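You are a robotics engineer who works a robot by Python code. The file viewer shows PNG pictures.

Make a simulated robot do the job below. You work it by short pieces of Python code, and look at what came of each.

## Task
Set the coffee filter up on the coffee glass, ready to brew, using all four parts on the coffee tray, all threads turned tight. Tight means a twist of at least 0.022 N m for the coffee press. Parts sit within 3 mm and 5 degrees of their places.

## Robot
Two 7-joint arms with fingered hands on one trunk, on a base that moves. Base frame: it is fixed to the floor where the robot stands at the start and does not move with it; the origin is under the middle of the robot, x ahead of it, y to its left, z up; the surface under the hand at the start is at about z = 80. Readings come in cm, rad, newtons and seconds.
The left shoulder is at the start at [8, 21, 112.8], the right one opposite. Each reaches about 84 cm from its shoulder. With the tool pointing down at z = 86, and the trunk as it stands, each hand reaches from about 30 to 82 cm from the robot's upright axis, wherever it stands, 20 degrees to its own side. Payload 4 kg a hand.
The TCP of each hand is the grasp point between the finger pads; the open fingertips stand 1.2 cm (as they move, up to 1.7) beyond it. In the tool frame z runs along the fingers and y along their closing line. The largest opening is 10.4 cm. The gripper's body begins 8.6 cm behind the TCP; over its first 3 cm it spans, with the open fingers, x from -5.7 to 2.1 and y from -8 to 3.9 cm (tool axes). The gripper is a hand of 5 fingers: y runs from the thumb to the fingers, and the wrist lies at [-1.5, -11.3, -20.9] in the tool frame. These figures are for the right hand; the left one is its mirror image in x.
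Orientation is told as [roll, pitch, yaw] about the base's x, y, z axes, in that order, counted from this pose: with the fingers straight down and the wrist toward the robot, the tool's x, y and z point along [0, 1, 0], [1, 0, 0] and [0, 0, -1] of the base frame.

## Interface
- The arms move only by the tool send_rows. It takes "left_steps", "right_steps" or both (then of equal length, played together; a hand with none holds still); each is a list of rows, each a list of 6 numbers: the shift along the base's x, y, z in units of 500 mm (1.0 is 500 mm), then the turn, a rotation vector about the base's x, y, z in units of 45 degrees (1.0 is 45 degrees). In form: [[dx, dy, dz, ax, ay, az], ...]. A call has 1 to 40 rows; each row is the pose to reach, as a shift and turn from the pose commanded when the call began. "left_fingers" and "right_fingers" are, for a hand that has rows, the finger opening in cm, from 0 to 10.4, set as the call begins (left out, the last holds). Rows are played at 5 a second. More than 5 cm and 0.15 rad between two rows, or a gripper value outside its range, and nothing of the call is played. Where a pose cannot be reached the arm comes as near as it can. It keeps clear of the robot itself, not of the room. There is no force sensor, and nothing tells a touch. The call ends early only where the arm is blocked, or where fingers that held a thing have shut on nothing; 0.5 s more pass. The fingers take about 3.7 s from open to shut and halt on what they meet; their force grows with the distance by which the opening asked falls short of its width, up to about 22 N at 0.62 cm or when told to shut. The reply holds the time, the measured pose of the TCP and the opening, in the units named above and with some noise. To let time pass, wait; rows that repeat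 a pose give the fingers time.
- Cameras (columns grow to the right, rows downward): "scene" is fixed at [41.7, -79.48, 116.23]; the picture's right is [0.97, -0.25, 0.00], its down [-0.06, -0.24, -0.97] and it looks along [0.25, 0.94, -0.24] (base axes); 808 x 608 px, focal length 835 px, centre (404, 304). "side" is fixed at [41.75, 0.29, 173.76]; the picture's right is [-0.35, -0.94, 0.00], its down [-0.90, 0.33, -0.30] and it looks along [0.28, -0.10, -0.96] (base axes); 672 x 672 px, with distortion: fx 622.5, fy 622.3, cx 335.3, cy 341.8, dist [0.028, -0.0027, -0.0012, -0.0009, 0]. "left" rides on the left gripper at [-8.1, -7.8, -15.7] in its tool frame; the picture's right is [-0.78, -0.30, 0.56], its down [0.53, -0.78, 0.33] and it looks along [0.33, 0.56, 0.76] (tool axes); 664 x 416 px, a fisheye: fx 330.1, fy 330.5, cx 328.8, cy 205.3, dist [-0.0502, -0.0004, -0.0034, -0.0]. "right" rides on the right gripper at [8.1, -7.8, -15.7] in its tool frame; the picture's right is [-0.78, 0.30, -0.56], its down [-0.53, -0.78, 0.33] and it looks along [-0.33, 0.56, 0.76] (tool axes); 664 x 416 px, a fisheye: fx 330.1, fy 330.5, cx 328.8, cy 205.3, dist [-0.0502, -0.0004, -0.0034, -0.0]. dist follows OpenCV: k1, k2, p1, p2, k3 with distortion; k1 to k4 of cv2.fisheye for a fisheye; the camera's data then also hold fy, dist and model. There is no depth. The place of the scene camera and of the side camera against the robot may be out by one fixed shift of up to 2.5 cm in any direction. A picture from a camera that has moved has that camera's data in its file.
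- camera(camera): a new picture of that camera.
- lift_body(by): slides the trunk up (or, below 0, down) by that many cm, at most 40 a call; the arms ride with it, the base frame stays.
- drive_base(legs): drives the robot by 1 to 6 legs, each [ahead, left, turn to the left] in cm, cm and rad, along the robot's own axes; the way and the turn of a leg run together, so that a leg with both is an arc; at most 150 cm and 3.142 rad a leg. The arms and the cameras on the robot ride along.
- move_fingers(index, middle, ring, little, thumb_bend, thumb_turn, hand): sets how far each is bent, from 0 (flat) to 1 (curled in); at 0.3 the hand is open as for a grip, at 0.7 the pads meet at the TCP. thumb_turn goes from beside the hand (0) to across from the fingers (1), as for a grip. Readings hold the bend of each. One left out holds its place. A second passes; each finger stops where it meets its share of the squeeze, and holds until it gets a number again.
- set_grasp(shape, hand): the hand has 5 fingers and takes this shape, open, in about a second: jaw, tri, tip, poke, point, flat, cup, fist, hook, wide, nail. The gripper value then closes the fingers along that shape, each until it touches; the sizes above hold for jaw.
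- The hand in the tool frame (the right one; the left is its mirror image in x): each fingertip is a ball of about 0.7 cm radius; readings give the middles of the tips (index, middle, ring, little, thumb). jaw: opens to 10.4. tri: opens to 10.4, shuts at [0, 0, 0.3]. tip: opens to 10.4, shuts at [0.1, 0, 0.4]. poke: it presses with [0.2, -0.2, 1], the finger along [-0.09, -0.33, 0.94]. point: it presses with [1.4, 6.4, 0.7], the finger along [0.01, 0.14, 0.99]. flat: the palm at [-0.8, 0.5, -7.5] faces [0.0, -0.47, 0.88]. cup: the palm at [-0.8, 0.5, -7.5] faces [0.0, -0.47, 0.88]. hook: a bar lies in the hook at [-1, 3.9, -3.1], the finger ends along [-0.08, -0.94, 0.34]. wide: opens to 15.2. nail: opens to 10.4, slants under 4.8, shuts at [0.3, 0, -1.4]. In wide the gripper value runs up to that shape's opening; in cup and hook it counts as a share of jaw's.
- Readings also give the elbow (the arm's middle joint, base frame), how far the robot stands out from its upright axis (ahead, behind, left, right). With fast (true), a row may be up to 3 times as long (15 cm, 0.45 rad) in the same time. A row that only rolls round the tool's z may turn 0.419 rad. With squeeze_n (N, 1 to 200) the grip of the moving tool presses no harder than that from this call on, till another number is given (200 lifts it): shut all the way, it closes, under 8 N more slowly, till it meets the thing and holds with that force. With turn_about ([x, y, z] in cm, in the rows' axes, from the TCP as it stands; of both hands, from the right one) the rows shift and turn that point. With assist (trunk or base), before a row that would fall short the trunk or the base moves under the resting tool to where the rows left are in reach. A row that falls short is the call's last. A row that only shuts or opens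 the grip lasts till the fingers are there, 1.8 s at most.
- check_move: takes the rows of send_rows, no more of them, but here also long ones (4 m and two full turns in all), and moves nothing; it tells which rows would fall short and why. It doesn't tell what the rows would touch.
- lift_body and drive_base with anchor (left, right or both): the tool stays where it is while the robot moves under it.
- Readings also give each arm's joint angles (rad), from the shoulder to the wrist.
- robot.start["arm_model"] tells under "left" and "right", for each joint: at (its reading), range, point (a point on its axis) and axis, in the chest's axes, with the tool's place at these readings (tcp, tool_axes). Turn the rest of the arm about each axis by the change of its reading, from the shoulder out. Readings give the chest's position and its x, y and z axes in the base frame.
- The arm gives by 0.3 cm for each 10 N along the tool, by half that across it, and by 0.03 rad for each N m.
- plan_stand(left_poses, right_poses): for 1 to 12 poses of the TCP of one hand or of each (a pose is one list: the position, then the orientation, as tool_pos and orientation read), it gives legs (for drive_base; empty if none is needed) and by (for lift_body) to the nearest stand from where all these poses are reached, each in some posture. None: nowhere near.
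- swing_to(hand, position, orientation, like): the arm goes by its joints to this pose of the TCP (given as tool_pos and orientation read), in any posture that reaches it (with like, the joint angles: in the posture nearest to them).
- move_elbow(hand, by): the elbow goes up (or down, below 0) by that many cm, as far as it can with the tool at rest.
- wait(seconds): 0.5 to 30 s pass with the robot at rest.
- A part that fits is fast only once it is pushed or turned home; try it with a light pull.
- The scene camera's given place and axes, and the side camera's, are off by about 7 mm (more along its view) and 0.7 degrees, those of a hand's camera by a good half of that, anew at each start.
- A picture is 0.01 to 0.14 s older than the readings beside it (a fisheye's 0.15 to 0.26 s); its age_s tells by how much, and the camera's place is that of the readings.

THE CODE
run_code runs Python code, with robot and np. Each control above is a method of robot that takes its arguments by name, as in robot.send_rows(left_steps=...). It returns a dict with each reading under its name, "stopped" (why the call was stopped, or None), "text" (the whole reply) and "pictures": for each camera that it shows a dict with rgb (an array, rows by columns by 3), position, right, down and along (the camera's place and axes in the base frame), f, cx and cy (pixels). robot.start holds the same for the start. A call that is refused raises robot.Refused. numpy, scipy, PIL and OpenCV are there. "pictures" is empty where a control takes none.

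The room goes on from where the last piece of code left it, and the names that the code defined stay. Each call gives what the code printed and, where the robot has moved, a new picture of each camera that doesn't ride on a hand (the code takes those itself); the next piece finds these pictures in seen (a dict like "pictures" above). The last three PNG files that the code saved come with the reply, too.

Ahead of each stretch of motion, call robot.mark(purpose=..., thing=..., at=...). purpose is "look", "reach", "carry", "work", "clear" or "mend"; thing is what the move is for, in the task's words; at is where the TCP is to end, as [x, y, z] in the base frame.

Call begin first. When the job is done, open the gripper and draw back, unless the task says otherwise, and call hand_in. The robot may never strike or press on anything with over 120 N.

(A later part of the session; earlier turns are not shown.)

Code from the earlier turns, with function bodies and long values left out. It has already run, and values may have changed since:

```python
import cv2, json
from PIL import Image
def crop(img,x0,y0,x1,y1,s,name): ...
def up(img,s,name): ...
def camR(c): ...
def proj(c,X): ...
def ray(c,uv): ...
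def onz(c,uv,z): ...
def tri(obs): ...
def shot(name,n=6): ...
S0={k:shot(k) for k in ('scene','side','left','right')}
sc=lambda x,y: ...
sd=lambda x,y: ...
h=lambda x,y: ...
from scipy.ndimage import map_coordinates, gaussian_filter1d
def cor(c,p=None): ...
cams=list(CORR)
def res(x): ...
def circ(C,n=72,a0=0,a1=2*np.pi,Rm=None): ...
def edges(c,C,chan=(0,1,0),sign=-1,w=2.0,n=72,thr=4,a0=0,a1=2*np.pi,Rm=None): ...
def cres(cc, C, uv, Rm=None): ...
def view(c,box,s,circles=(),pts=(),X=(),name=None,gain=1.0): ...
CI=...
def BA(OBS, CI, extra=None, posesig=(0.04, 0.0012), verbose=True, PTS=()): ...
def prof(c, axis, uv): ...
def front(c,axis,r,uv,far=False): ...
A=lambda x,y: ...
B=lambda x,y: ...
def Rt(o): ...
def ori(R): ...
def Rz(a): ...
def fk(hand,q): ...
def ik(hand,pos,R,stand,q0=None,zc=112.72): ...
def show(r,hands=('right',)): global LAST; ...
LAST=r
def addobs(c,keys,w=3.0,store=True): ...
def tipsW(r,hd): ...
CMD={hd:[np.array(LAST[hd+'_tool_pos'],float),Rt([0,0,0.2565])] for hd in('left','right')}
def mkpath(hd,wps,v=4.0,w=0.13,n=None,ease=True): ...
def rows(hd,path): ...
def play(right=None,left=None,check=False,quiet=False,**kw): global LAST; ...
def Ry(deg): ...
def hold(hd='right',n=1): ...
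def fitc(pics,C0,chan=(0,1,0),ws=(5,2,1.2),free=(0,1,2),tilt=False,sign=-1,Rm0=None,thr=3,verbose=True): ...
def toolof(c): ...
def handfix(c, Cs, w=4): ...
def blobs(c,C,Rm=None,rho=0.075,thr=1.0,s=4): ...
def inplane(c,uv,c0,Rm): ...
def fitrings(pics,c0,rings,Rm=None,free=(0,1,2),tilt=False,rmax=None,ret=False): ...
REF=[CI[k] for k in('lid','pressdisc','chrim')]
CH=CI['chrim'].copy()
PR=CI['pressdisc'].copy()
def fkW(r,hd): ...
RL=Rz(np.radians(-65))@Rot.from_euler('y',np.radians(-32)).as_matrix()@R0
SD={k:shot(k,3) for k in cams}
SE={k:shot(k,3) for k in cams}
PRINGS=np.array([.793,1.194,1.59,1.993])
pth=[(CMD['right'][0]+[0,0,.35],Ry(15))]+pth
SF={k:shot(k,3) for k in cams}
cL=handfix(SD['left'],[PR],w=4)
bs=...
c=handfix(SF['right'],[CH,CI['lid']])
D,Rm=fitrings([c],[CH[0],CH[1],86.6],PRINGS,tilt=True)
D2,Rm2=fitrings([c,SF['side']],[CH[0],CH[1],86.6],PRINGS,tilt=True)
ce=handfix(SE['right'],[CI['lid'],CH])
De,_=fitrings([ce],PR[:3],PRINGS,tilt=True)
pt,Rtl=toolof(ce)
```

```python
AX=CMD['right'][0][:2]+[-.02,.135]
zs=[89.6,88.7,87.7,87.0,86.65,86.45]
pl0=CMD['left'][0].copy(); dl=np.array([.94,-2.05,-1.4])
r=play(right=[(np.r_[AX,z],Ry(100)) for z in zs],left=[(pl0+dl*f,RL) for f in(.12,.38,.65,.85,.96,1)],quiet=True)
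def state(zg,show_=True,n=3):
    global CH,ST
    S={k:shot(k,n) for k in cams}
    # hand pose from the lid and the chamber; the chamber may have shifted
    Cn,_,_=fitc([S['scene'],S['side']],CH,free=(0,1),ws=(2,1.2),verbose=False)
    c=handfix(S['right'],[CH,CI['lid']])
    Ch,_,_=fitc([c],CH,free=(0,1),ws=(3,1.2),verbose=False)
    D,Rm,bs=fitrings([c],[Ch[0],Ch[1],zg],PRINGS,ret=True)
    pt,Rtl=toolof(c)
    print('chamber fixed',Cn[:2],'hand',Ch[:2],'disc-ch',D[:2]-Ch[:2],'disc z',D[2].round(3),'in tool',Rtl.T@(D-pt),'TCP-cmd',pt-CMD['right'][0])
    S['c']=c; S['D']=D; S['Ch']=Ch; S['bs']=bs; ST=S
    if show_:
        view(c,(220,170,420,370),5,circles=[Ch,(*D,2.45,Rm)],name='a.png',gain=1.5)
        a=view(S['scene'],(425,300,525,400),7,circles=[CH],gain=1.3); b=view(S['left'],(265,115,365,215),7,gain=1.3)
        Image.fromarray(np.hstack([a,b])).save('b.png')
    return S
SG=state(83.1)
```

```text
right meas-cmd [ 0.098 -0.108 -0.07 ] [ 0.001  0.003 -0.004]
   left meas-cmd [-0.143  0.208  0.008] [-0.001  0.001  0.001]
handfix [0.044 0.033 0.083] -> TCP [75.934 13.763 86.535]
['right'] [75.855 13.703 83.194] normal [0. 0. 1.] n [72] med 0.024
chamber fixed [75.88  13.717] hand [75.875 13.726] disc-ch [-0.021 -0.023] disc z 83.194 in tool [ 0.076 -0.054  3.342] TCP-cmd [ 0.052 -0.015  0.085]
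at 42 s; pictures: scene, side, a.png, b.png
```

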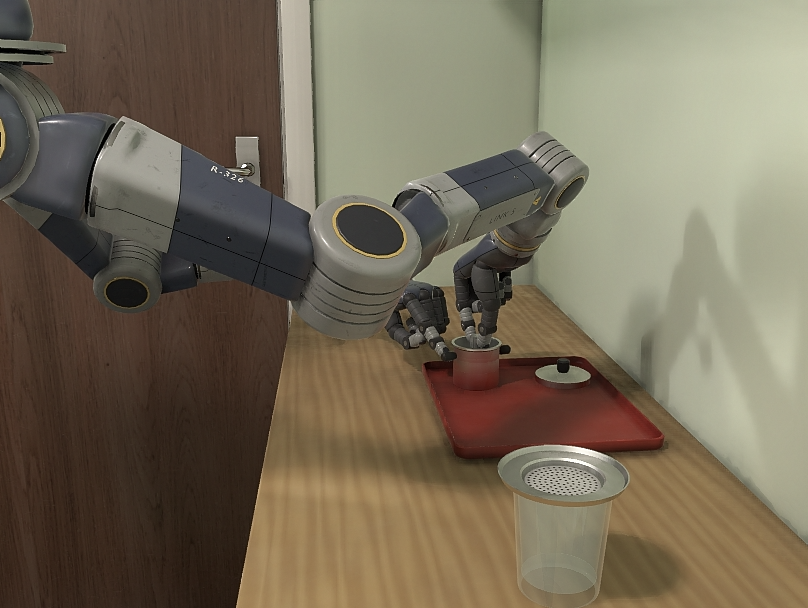

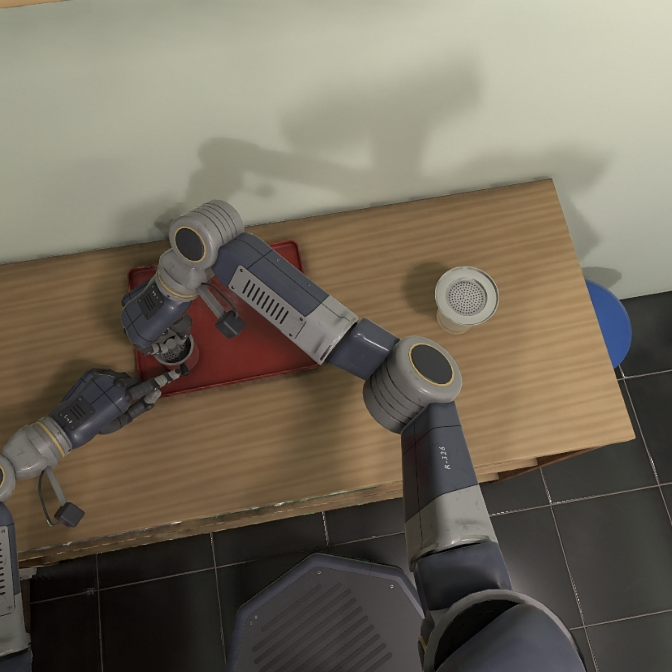

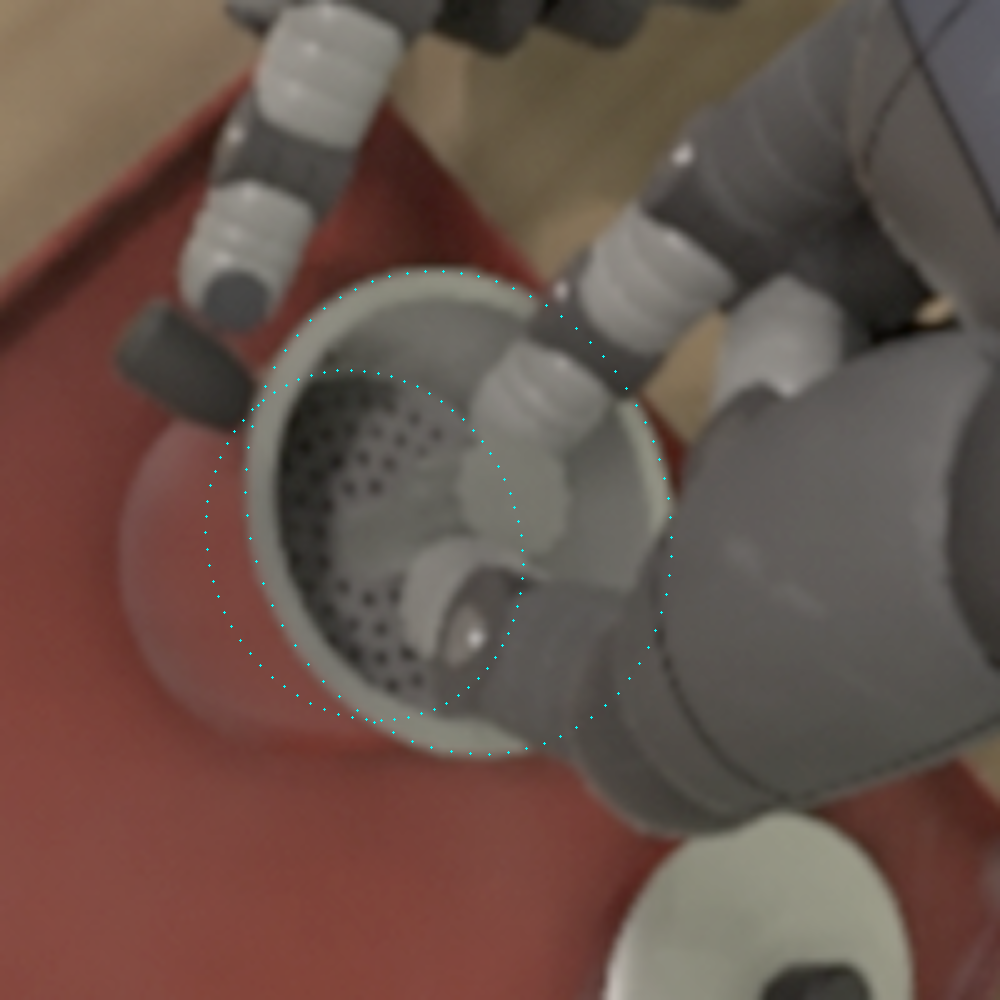

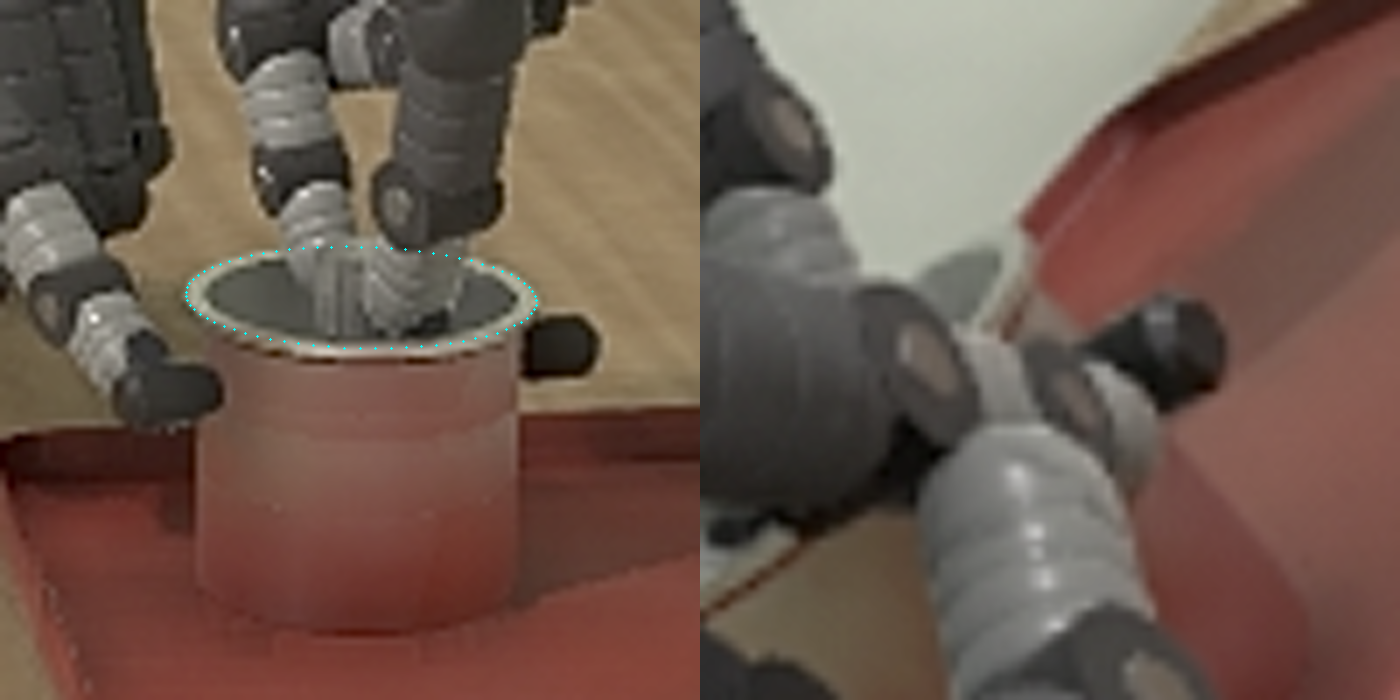

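```python
from scipy.optimize import minimize
cF=handfix(SF['right'],[CH,CI['lid']]); DF,RmF,bs=fitrings([cF],[CH[0],CH[1],86.6],PRINGS,tilt=True,ret=True)
q=inplane(cF,bs[0],DF,RmF); rr=np.linalg.norm(q,axis=1); an=np.arctan2(q[:,1],q[:,0]); HOLES=[]
for R_,n in zip(PRINGS,(12,18,25,31)):
    m=np.abs(rr-R_)<.025; z=np.exp(1j*n*an[m]).mean(); print(n,m.sum(),abs(z).round(2),np.degrees(np.angle(z)/n).round(1))
    HOLES+=[(R_,np.angle(z)/n+2*np.pi*i/n) for i in range(n)]
HOLES=np.array(HOLES)
def holes(x,y,z,th): return np.c_[x+HOLES[:,0]*np.cos(HOLES[:,1]+th),y+HOLES[:,0]*np.sin(HOLES[:,1]+th),np.full(len(HOLES),z)]
def pressfit(c,Ch,zr=(82.0,83.4),mouth=True,draw=None):
    s=4; g=np.log(cv2.resize(c['rgb'].astype(np.float32).mean(2),None,fx=s,fy=s,interpolation=cv2.INTER_CUBIC).clip(1)+10)
    d=np.clip(cv2.GaussianBlur(g,(0,0),2.0*s)-cv2.GaussianBlur(g,(0,0),.7*s),-.06,.15); cc=cor(c)
    m=np.zeros(g.shape,np.uint8)
    if mouth: cv2.fillPoly(m,[(proj(cc,circ(np.r_[Ch[:3],2.58]))*s).astype(np.int32)],1)
    else: m[:]=1
    pt,Rtl=toolof(c); tp=pt+Rtl@np.array(LAST['right_fingertips'][4]); u=proj(cc,tp)[0]
    cv2.circle(m,tuple((u*s).astype(int).tolist()),17*s,0,-1); cv2.line(m,tuple((u*s).astype(int).tolist()),(370*s,312*s),0,34*s)
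    def vis(z):
        mm=m.copy(); hull=cv2.convexHull((proj(cc,np.r_[circ([Ch[0],Ch[1],z,.6],24),circ([Ch[0],Ch[1],z+2.1,.95],24),circ([Ch[0],Ch[1],z+3.6,1.3],24)])*s).astype(np.int32)); cv2.fillPoly(mm,[hull],0); return mm
    out=[]
    for z in np.arange(zr[0],zr[1],.07):
        mm=vis(z); ths=np.radians(np.arange(0,360,1.5)); uv=proj(cc,np.concatenate([holes(Ch[0],Ch[1],z,t) for t in ths])); ij=(uv*s).astype(int)
        v=mm[ij[:,1],ij[:,0]].reshape(len(ths),-1); sc_=(d[ij[:,1],ij[:,0]].reshape(len(ths),-1)*v).sum(1)/np.sqrt(v.sum(1)+1)
        out+=[(sc_[i],z,ths[i]) for i in range(len(ths))]
    out.sort(reverse=True); cand=[]
    for o in out[:300]:
        if all(abs((o[2]-k[2]+np.pi)%(2*np.pi)-np.pi)>.1 or abs(o[1]-k[1])>.3 for k in cand): cand.append(o)
        if len(cand)==4: break
    res_=[]
    for _,z,th in cand:
        mm=vis(z); ij=(proj(cc,holes(Ch[0],Ch[1],z,th))*s).astype(int); v=mm[ij[:,1],ij[:,0]]>0
        side=np.cross(cc['position']-np.r_[Ch[:2],z],[0,0,1]); side/=np.linalg.norm(side)
        def f(x):
            uv=proj(cc,holes(Ch[0]+x[2]*side[0],Ch[1]+x[2]*side[1],x[0],x[1])[v])*s-.5; return -map_coordinates(d,[uv[:,1],uv[:,0]],order=1).sum()/np.sqrt(v.sum()+1)
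        x0=np.array([z,th,0]); o=minimize(f,x0,method='Nelder-Mead',options=dict(initial_simplex=np.r_[[x0],x0+np.diag([.05,.015,.03])],xatol=1e-3))
        res_.append((-o.fun,o.x,v,side))
    res_.sort(key=lambda t:-t[0])
    print('press fit:',' | '.join('score %.2f z %.3f angle %.1f side %.2f n %d'%(a,x[0],np.degrees(x[1])%360,x[2],v.sum()) for a,x,v,_ in res_[:3]))
    a,x,v,side=res_[0]
    if draw: view(c,(220,170,420,370),5,pts=[proj(cc,holes(Ch[0]+x[2]*side[0],Ch[1]+x[2]*side[1],x[0],x[1])[v])],circles=[Ch],name=draw,gain=1.5)
    return x
pressfit(cF,np.r_[DF[:2],CH[2:]],(86.2,86.9),mouth=False)
pressfit(SG['c'],SG['Ch'],draw='a.png');
```

```text
handfix [ 0.056 -0.031 -0.124] -> TCP [75.893 13.605 89.96 ]
['right'] [75.891 13.581 86.586] normal [-0.004  0.007  1.   ] n [82] med 0.007
12 9 0.78 -1.5
18 13 0.89 8.7
25 18 0.87 4.6
31 21 0.99 -2.4
press fit: score 1.05 z 86.550 angle 0.0 side 0.00 n 50 | score 1.05 z 86.594 angle 301.8 side 0.00 n 50 | score 1.04 z 86.590 angle 58.2 side 0.00 n 49
press fit: score 0.77 z 83.135 angle 359.7 side 0.02 n 30 | score 0.75 z 83.144 angle 58.3 side 0.01 n 30 | score 0.75 z 83.135 angle 301.4 side 0.02 n 30
at 42 s; pictures: a.png
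```

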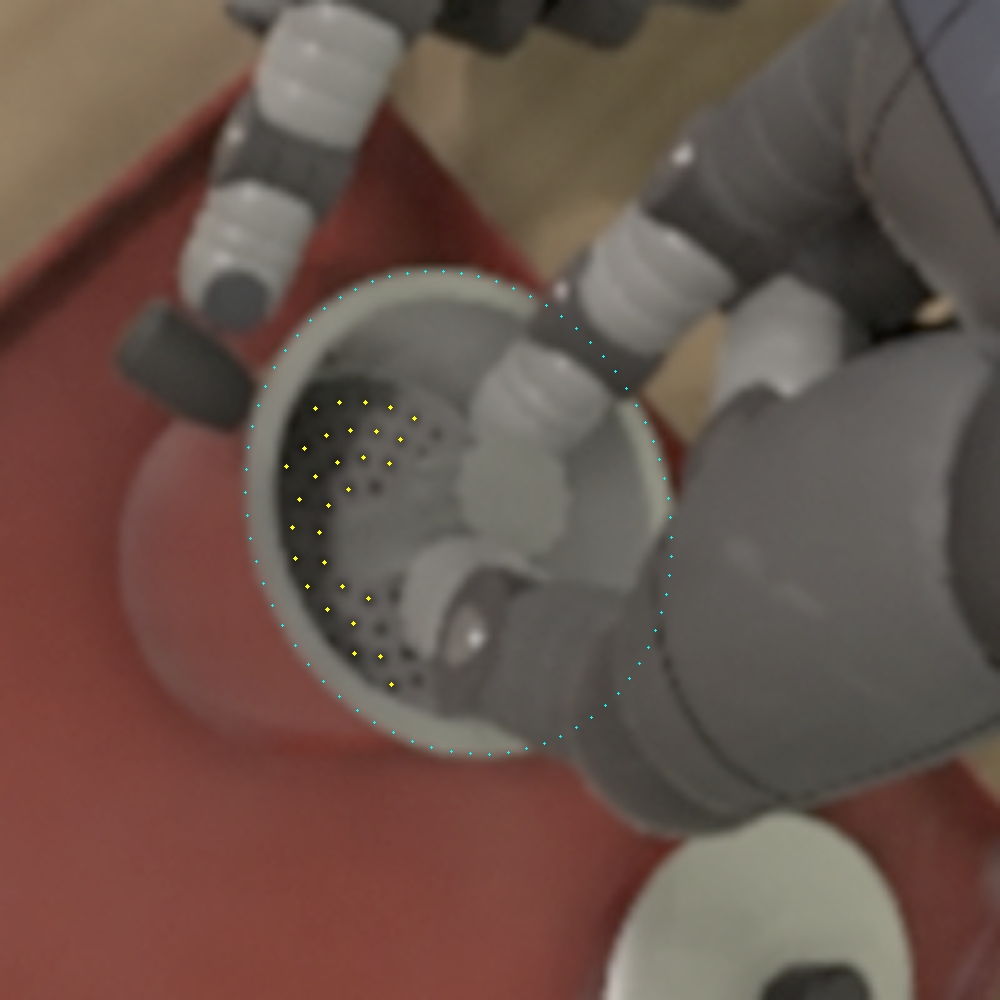

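```python
def handle_angle(c,Ch,a0=185.2):
    # darkness template of both handles in one picture
    cc=cor(c); im=c['rgb'].astype(np.float32); dk=cv2.GaussianBlur(((im.max(2)<58)&(im[...,0]-im[...,1]<14)).astype(np.float32),(0,0),.7); best=[]
    for a in np.arange(a0-40,a0+25,.5):
        sc_=0
        for off in (0,180):
            t=np.radians(a+off); u=np.array([np.cos(t),np.sin(t),0]); P=np.array([np.r_[Ch[:2],Ch[2]-1.3]+u*r_ for r_ in np.arange(3.3,4.4,.15)])
            w=np.cross(P-cc['position'],u); w/=np.linalg.norm(w,axis=1,keepdims=True)
            for k,sg in((0,1),(.25,1),(-.25,1),(.45,1),(-.45,1),(.68,-1),(-.68,-1)):
                uv=proj(cc,P+k*w)-.5; sc_+=sg*map_coordinates(dk,[uv[:,1],uv[:,0]],order=1).sum()
        best.append((sc_,a))
    b=np.array(best); m=b[:,0]>b[:,0].max()*.97; return round(b[m,1].mean(),1),round(b[:,0].max(),1)
def state(zr=(82.0,83.4),n=4):
    global ST
    S={k:shot(k,n) for k in cams}
    c=handfix(S['right'],[CH,CI['lid']],w=5)
    Ch,_,_=fitc([c],CH,free=(0,1),ws=(4,1.2),verbose=False)
    Cn,_,_=fitc([S['scene'],S['side']],Ch,free=(0,1),ws=(2,1.2),verbose=False)
    x=pressfit(c,Ch,zr,draw='a.png'); pt,Rtl=toolof(c)
    print('chamber hand',Ch[:2],'fixed',Cn[:2],'disc below TCP',(pt[2]-x[0]).round(3),'TCP-cmd',pt-CMD['right'][0],'handle',handle_angle(c,Ch),'gap',LAST['right_finger_gap'])
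    print('tips',LAST['right_fingertips'][0],LAST['right_fingertips'][4],'left',LAST['left_fingertips'][0])
    a=view(S['scene'],(425,300,525,400),7,circles=[CH],gain=1.3); b=view(S['left'],(265,115,365,215),7,gain=1.3)
    Image.fromarray(np.hstack([a,b])).save('b.png'); S['c']=c; S['Ch']=Ch; S['x']=x; ST=S
    return S
AX=AX+[-.01,0]
r=play(right=[(np.r_[AX,z],Ry(100)) for z in (86.2,86.1)],quiet=True)
SH=state()
```

```text
right meas-cmd [0.108 0.072 0.11 ] [ 0.002  0.003 -0.006]
handfix [-0.078 -0.034 -0.042] -> TCP [75.921 13.706 86.331]
press fit: score 0.69 z 82.979 angle 58.9 side 0.00 n 26 | score 0.67 z 82.986 angle 0.7 side 0.00 n 24 | score 0.66 z 82.966 angle 301.8 side 0.01 n 24
chamber hand [75.882 13.718] fixed [75.928 13.697] disc below TCP 3.352 TCP-cmd [ 0.049 -0.073  0.231] handle (np.float64(186.0), np.float64(58.9)) gap 1.57
tips [0.14, 1.21, 0.25] [-0.1, -1.49, 0.35] left [-1.38, 5.85, 0.31]
at 43 s; pictures: scene, side, a.png, b.png
```

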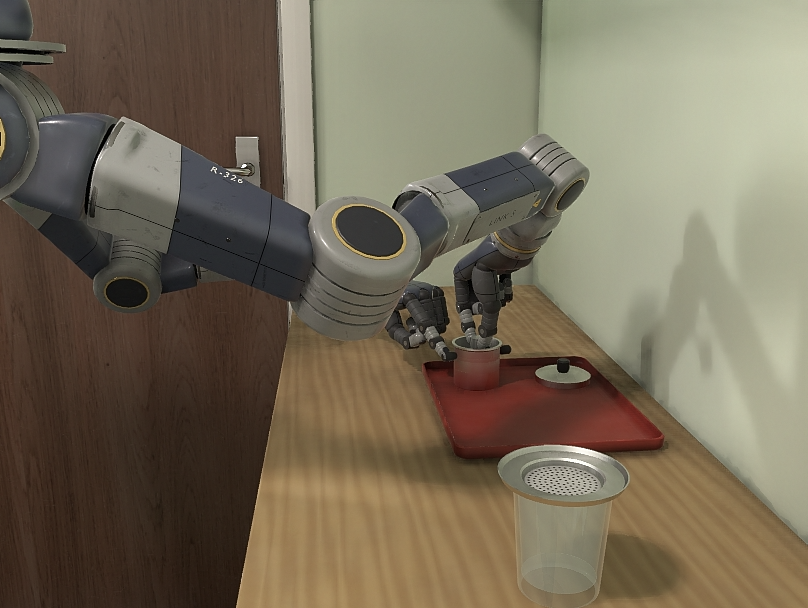

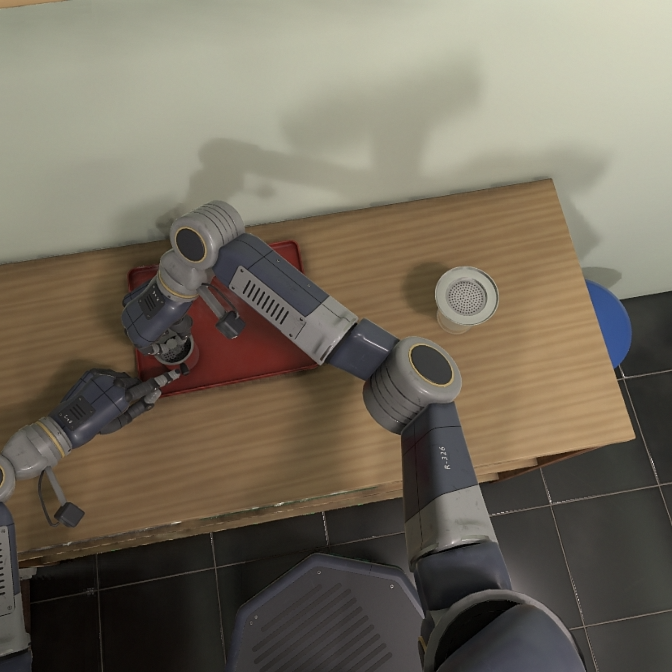

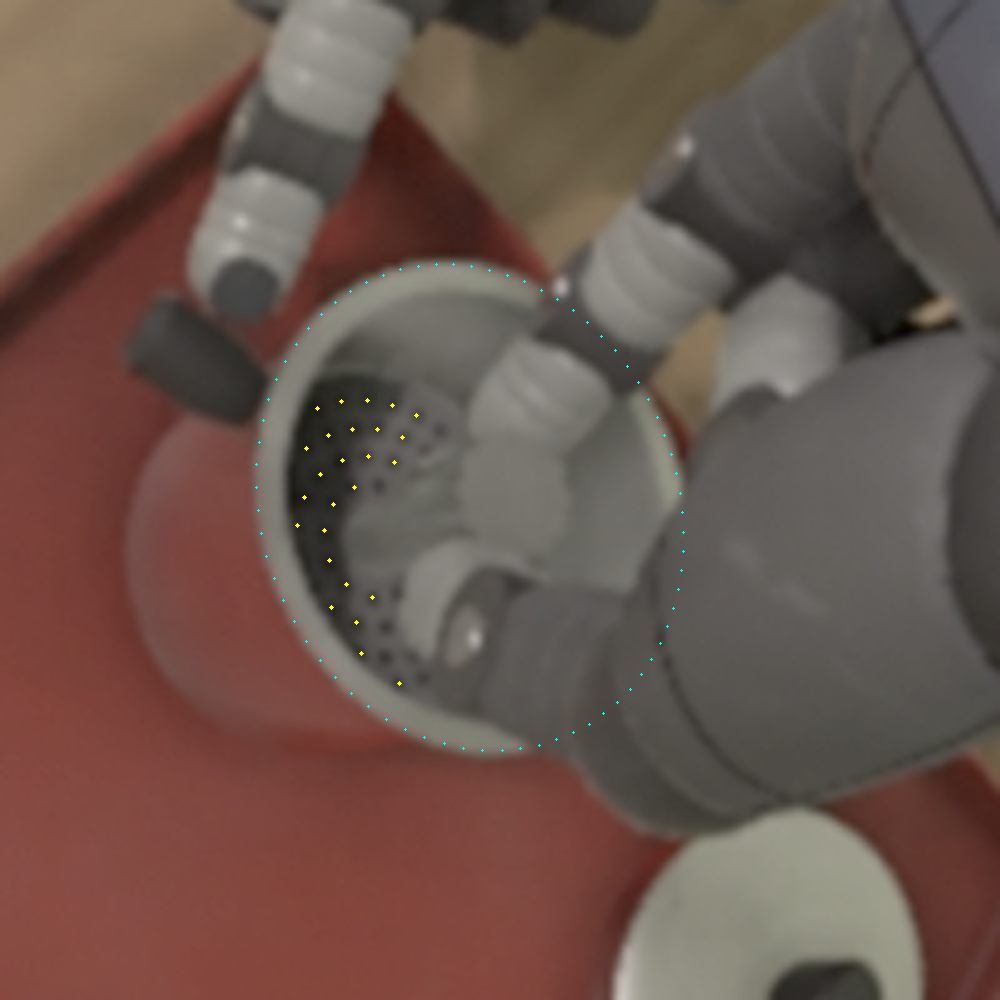

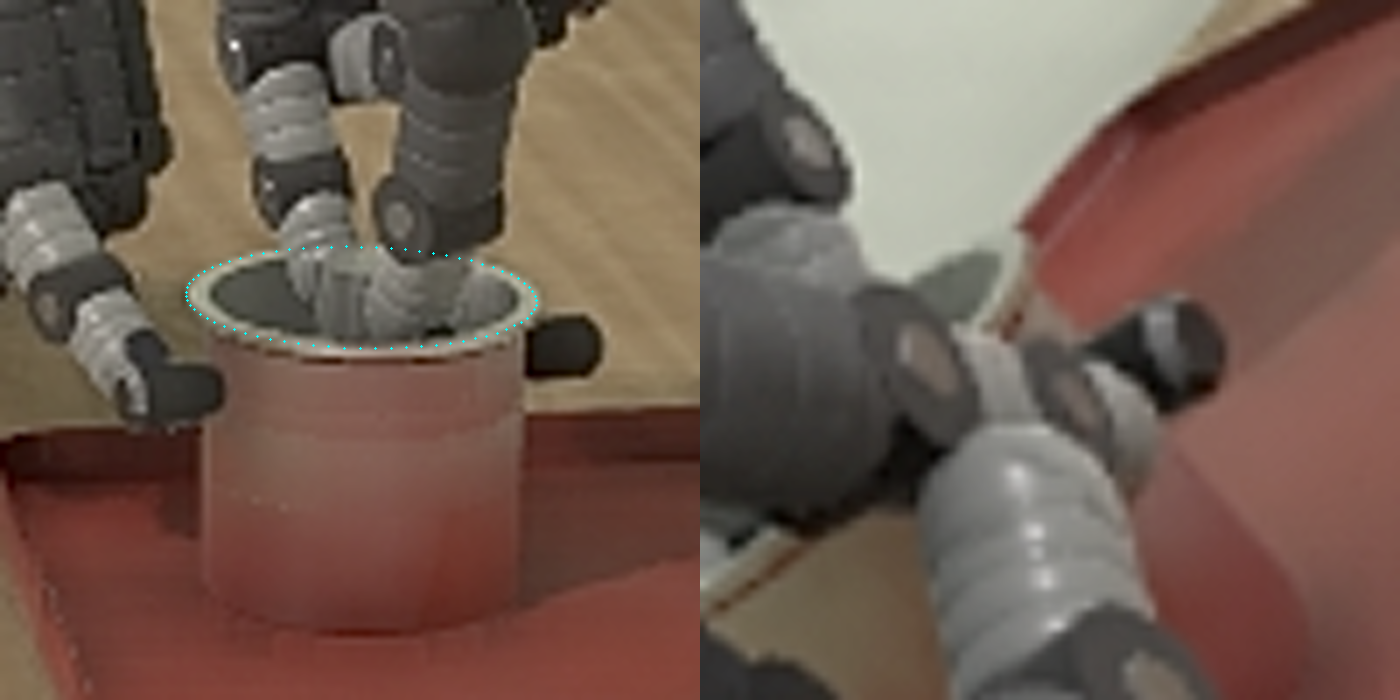

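```python
robot.mark(purpose='work',thing='coffee press, screwed down',at=[AX[0],AX[1],86.1])
def turn(y0,y1,z1,step=8.0,xy1=None):
    n=int(np.ceil(abs(y1-y0)/step))+1; wt=np.ones(n); wt[0]=.55; wt[-1]=.45; f=np.cumsum(wt)/wt.sum(); p0=CMD['right'][0]; p1=np.r_[p0[:2] if xy1 is None else xy1,z1]
    return [(p0+(p1-p0)*t,Ry(y0+(y1-y0)*t)) for t in f]
r=play(right=turn(100,15,86.12))
SI=state()
```

```text
t 45.5 stopped None chest [14.52, 10.06, 112.73]
  right [75.86, 13.79, 86.17] [0.005, -0.008, 0.257] gap 1.49 tip bend [0.66, 0.98, 1.0, 1.0, 0.64, 1.0]
   tips [[0.01, 1.17, 0.43], [-0.92, -0.29, -5.52], [-2.45, -0.64, -6.28], [-3.64, -0.66, -6.73], [-0.03, -1.43, 0.31]]
   q [0.492, 1.068, -1.18, 1.468, 0.553, -1.379, 0.768] elbow [51.73, -16.38, 97.87]
  extra {"right joints allow a turn about the tool's z of": [1.92, -2.094]}
   right meas-cmd [-0.012  0.012  0.05 ] [ 0.007 -0.006 -0.005]
handfix [ 0.001 -0.163 -0.053] -> TCP [75.819 13.708 86.276]
press fit: score 0.49 z 83.075 angle 101.4 side 0.04 n 28 | score 0.48 z 82.984 angle 216.8 side 0.03 n 26 | score 0.47 z 82.997 angle 158.7 side 0.04 n 26
chamber hand [75.874 13.733] fixed [75.833 13.875] disc below TCP 3.202 TCP-cmd [-0.053 -0.071  0.156] handle (np.float64(187.0), np.float64(57.2)) gap 1.49
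tips [0.01, 1.17, 0.43] [-0.03, -1.43, 0.31] left [-1.28, 5.75, 0.37]
at 45 s; pictures: scene, side, a.png, b.png
```

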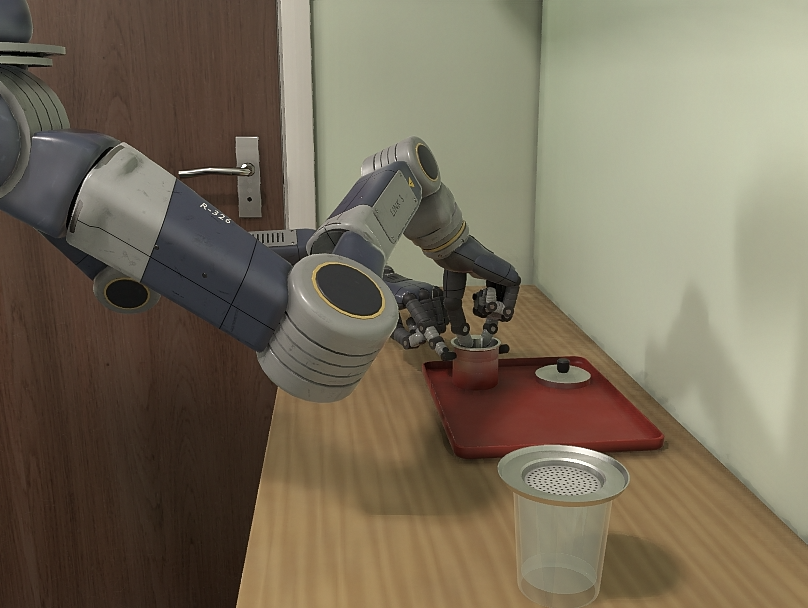

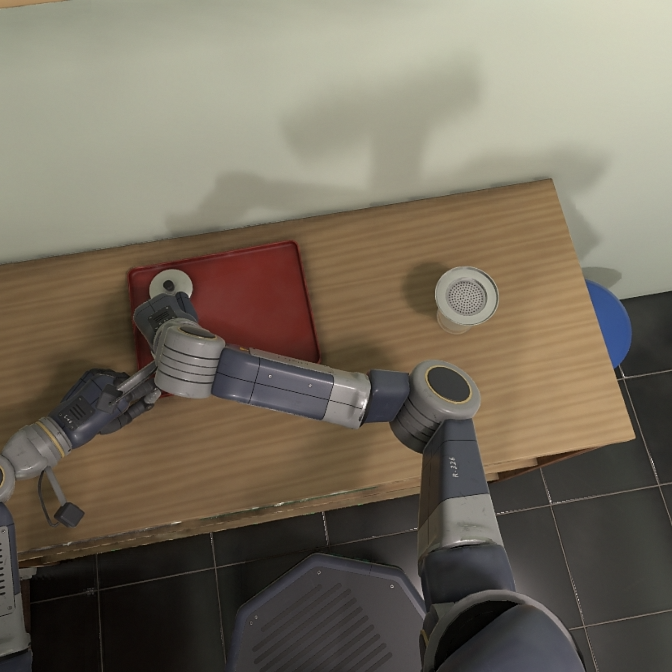

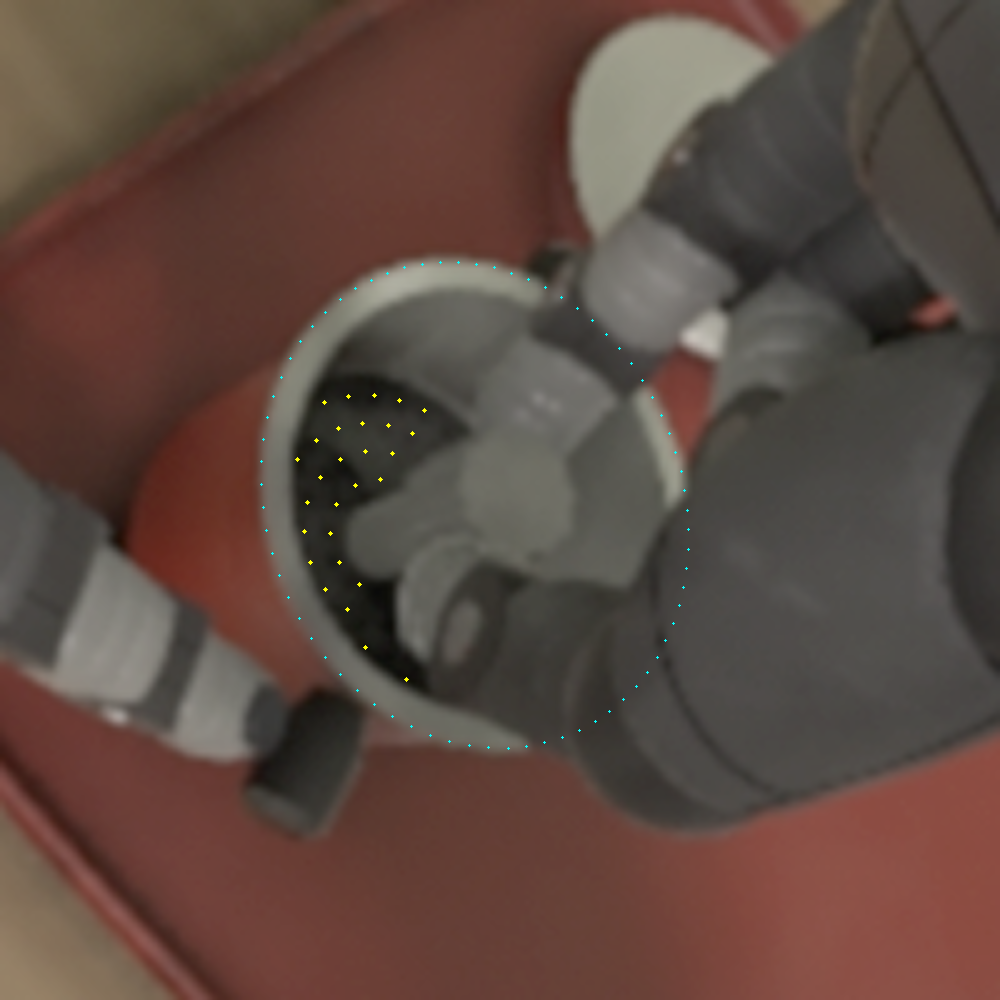

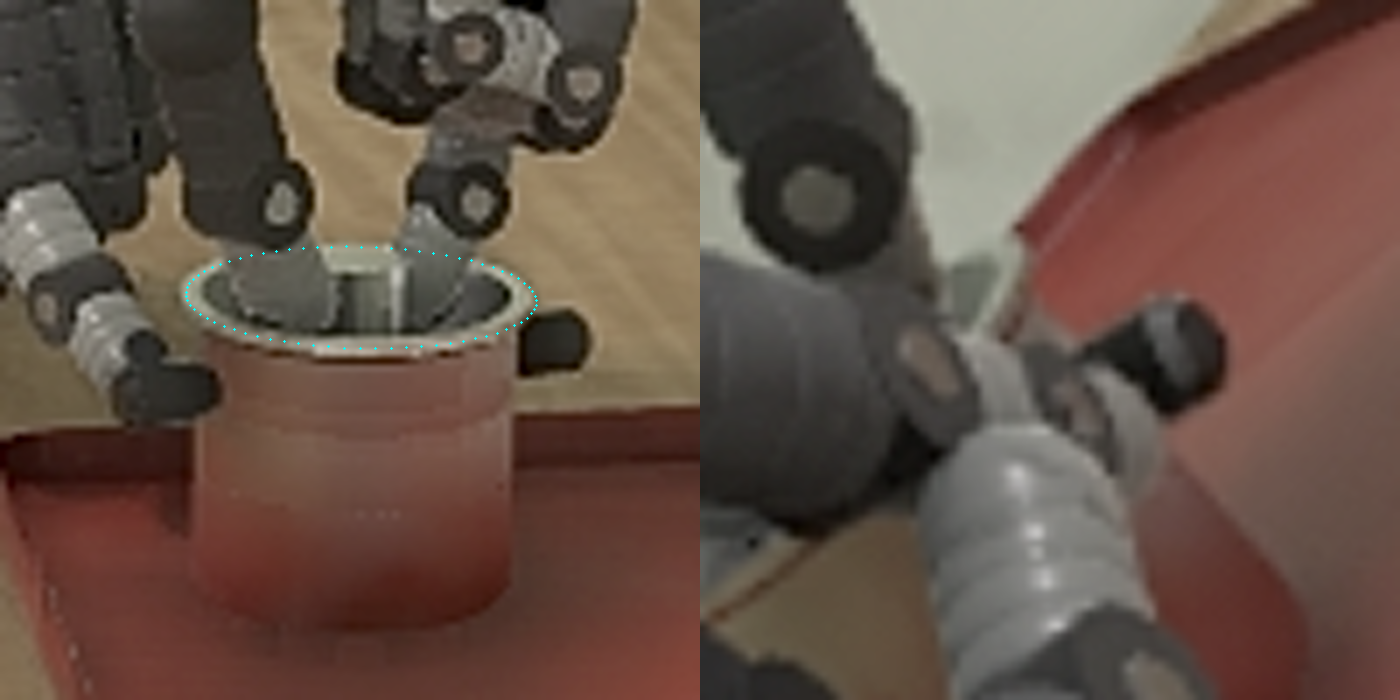

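```python
def state(zr=(82.0,83.4),n=6):
    global ST,CH
    S={k:shot(k,n if k=='right' else 3) for k in cams}
    Cn,_,es=fitc([S['scene'],S['side']],CH,free=(0,1),ws=(2,1.2),verbose=False)
    Cr,_,_=fitc([S['right']],CH,free=(0,1),ws=(6,2,1.2),verbose=False)
    Cu=Cn if (len(es[1])>50 and np.linalg.norm(Cn[:2]-Cr[:2])<.35) else Cr
    c=handfix(S['right'],[Cu,CI['lid']],w=5)
    Ch,_,_=fitc([c],Cu,free=(0,1),ws=(4,1.2),verbose=False); CH=Ch
    x=pressfit(c,Ch,zr,draw='a.png'); pt,Rtl=toolof(c)
    print('chamber hand',Cr[:2],'fixed',Cn[:2],len(es[1]),'disc below TCP',(pt[2]-x[0]).round(3),'TCP-cmd',pt-CMD['right'][0],'handle',*handle_angle(c,Ch),'gap',LAST['right_finger_gap'])
    print('tips',LAST['right_fingertips'][0],LAST['right_fingertips'][4],'left',LAST['left_fingertips'][0])
    a=view(S['scene'],(425,300,525,400),7,gain=1.3); b=view(S['left'],(265,115,365,215),7,gain=1.3)
    Image.fromarray(np.hstack([a,b])).save('b.png'); S['c']=c; S['Ch']=Ch; S['x']=x; ST=S
    return S
r=play(right=turn(15,-62,86.1,xy1=AX+[0,-.1]))
SJ=state()
```

```text
t 48.2 stopped None chest [14.52, 10.11, 112.76]
  right [75.83, 13.75, 86.18] [0.0, 0.0, -1.081] gap 1.32 tip bend [0.66, 0.98, 1.0, 1.0, 0.64, 1.0]
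   tips [[0.01, 1.17, 0.43], [-0.92, -0.29, -5.52], [-2.45, -0.64, -6.28], [-3.64, -0.66, -6.73], [0.03, -1.5, 0.35]]
   q [-0.024, 1.192, -0.962, 0.894, 0.26, -2.012, 1.873] elbow [53.73, -2.41, 100.93]
  extra {"right joints allow a turn about the tool's z of": [0.698, -3.316]}
   right meas-cmd [-0.042  0.072  0.08 ] [0.    0.    0.001]
handfix [0.062 0.034 0.01 ] -> TCP [75.917 13.899 86.312]
press fit: score 0.62 z 82.921 angle 199.4 side 0.00 n 22 | score 0.62 z 82.929 angle 258.5 side -0.01 n 23 | score 0.60 z 82.909 angle 140.9 side 0.01 n 22
chamber hand [75.876 13.826] fixed [75.996 13.89 ] 38 disc below TCP 3.391 TCP-cmd [0.044 0.221 0.212] handle 189.0 62.5 gap 1.32
tips [0.01, 1.17, 0.43] [0.03, -1.5, 0.35] left [-1.28, 5.75, 0.37]
at 48 s; pictures: scene, side, a.png, b.png
```

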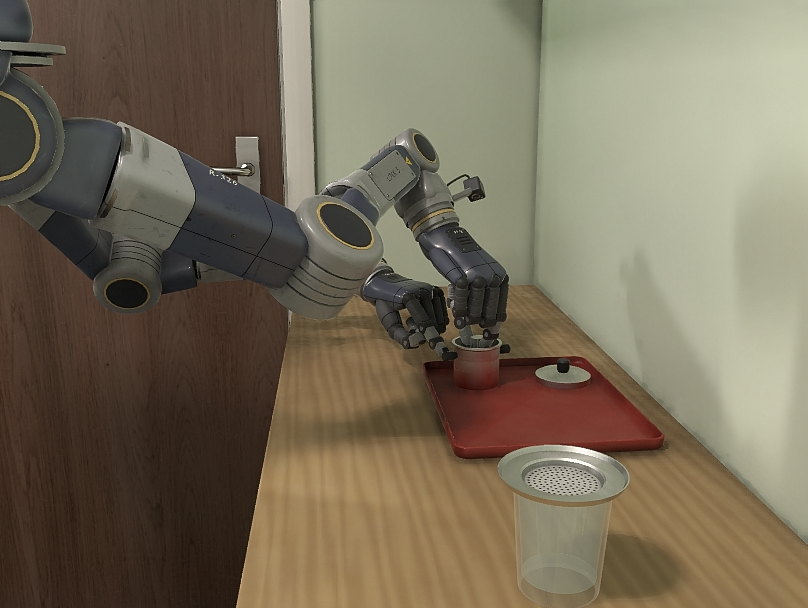

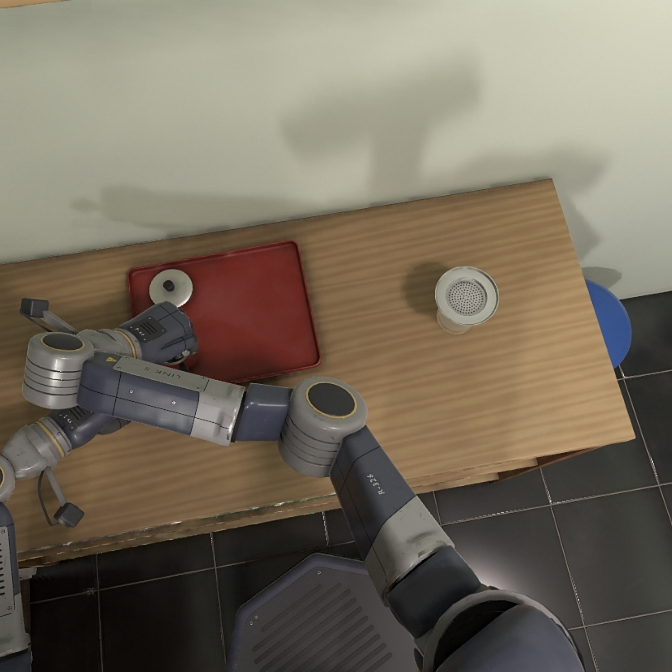

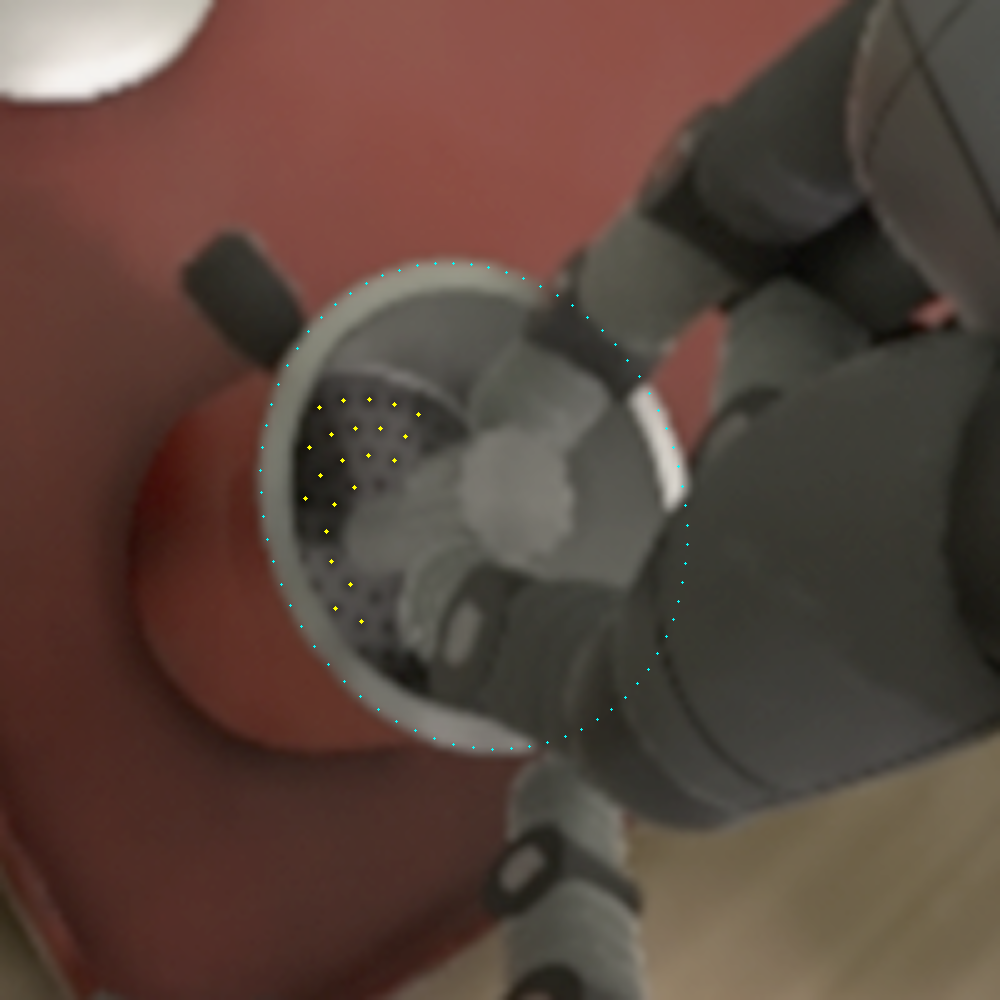

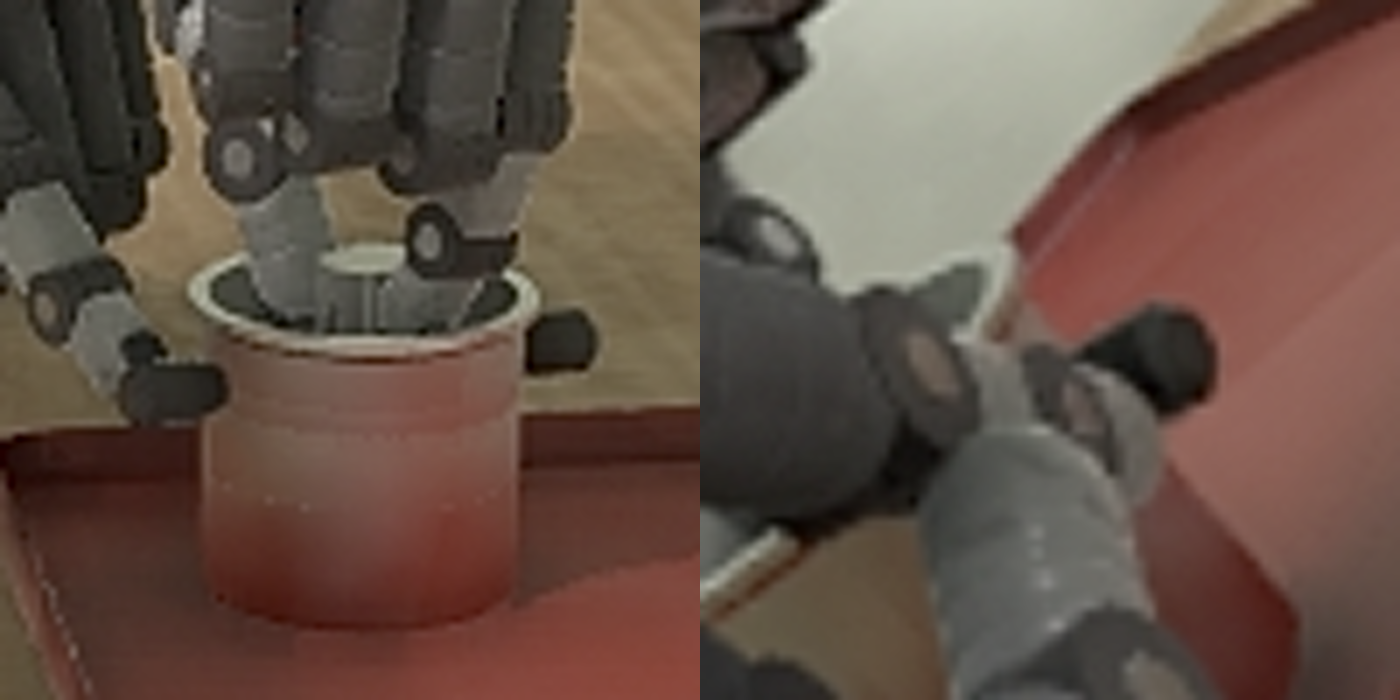

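```python
def back(y0,y1,z1,xy1,lift=0.9):
    p0=CMD['right'][0].copy(); p1=np.r_[xy1,z1]; pm=np.r_[(p0[:2]+p1[:2])/2,max(p0[2],z1)+lift]
    pth=[(p0,Ry(y0)),(p0+(pm-p0)*.65,Ry(y0+3)),(pm,Ry(y0+11))]
    n=int(np.ceil((y1-y0-22)/20)); wt=np.ones(n+1); wt[0]=wt[-1]=.7; f=np.cumsum(wt)/wt.sum()
    pth+=[(pm,Ry(y0+11+(y1-y0-22)*t)) for t in f]
    return pth+[(p1+(pm-p1)*.6,Ry(y1-3)),(p1,Ry(y1))]
XY100=np.array([75.93,13.88])
r=play(right=back(-62,108,86.15,XY100),right_fingers=2.3)
SK=state()
```

```text
t 52.0 stopped None chest [14.64, 9.99, 112.77]
  right [76.04, 13.95, 86.15] [-0.003, -0.012, 1.886] gap 2.41 tip bend [0.61, 0.93, 0.95, 0.96, 0.61, 1.0]
   tips [[-0.01, 1.78, 0.37], [-0.93, -0.37, -4.79], [-2.41, -0.67, -5.47], [-3.67, -0.79, -6.06], [0.03, -1.94, 0.3]]
   q [0.337, 1.272, -1.012, 0.702, 1.595, -1.536, -1.365] elbow [55.59, -12.48, 102.99]
  extra {"right joints allow a turn about the tool's z of": [3.491, -0.349]}
   right meas-cmd [0.11 0.07 0.  ] [0.012 0.001 0.001]
handfix [ 0.044 -0.091 -0.078] -> TCP [75.974 13.781 86.198]
press fit: score 0.54 z 82.901 angle 258.3 side -0.01 n 22 | score 0.54 z 82.904 angle 200.0 side -0.00 n 21 | score 0.53 z 82.897 angle 141.4 side 0.01 n 21
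chamber hand [75.942 13.96 ] fixed [75.982 13.839] 75 disc below TCP 3.297 TCP-cmd [ 0.044 -0.099  0.048] handle 189.4 60.3 gap 2.41
tips [-0.01, 1.78, 0.37] [0.03, -1.94, 0.3] left [-1.28, 5.75, 0.37]
at 52 s; pictures: scene, side, a.png, b.png
```

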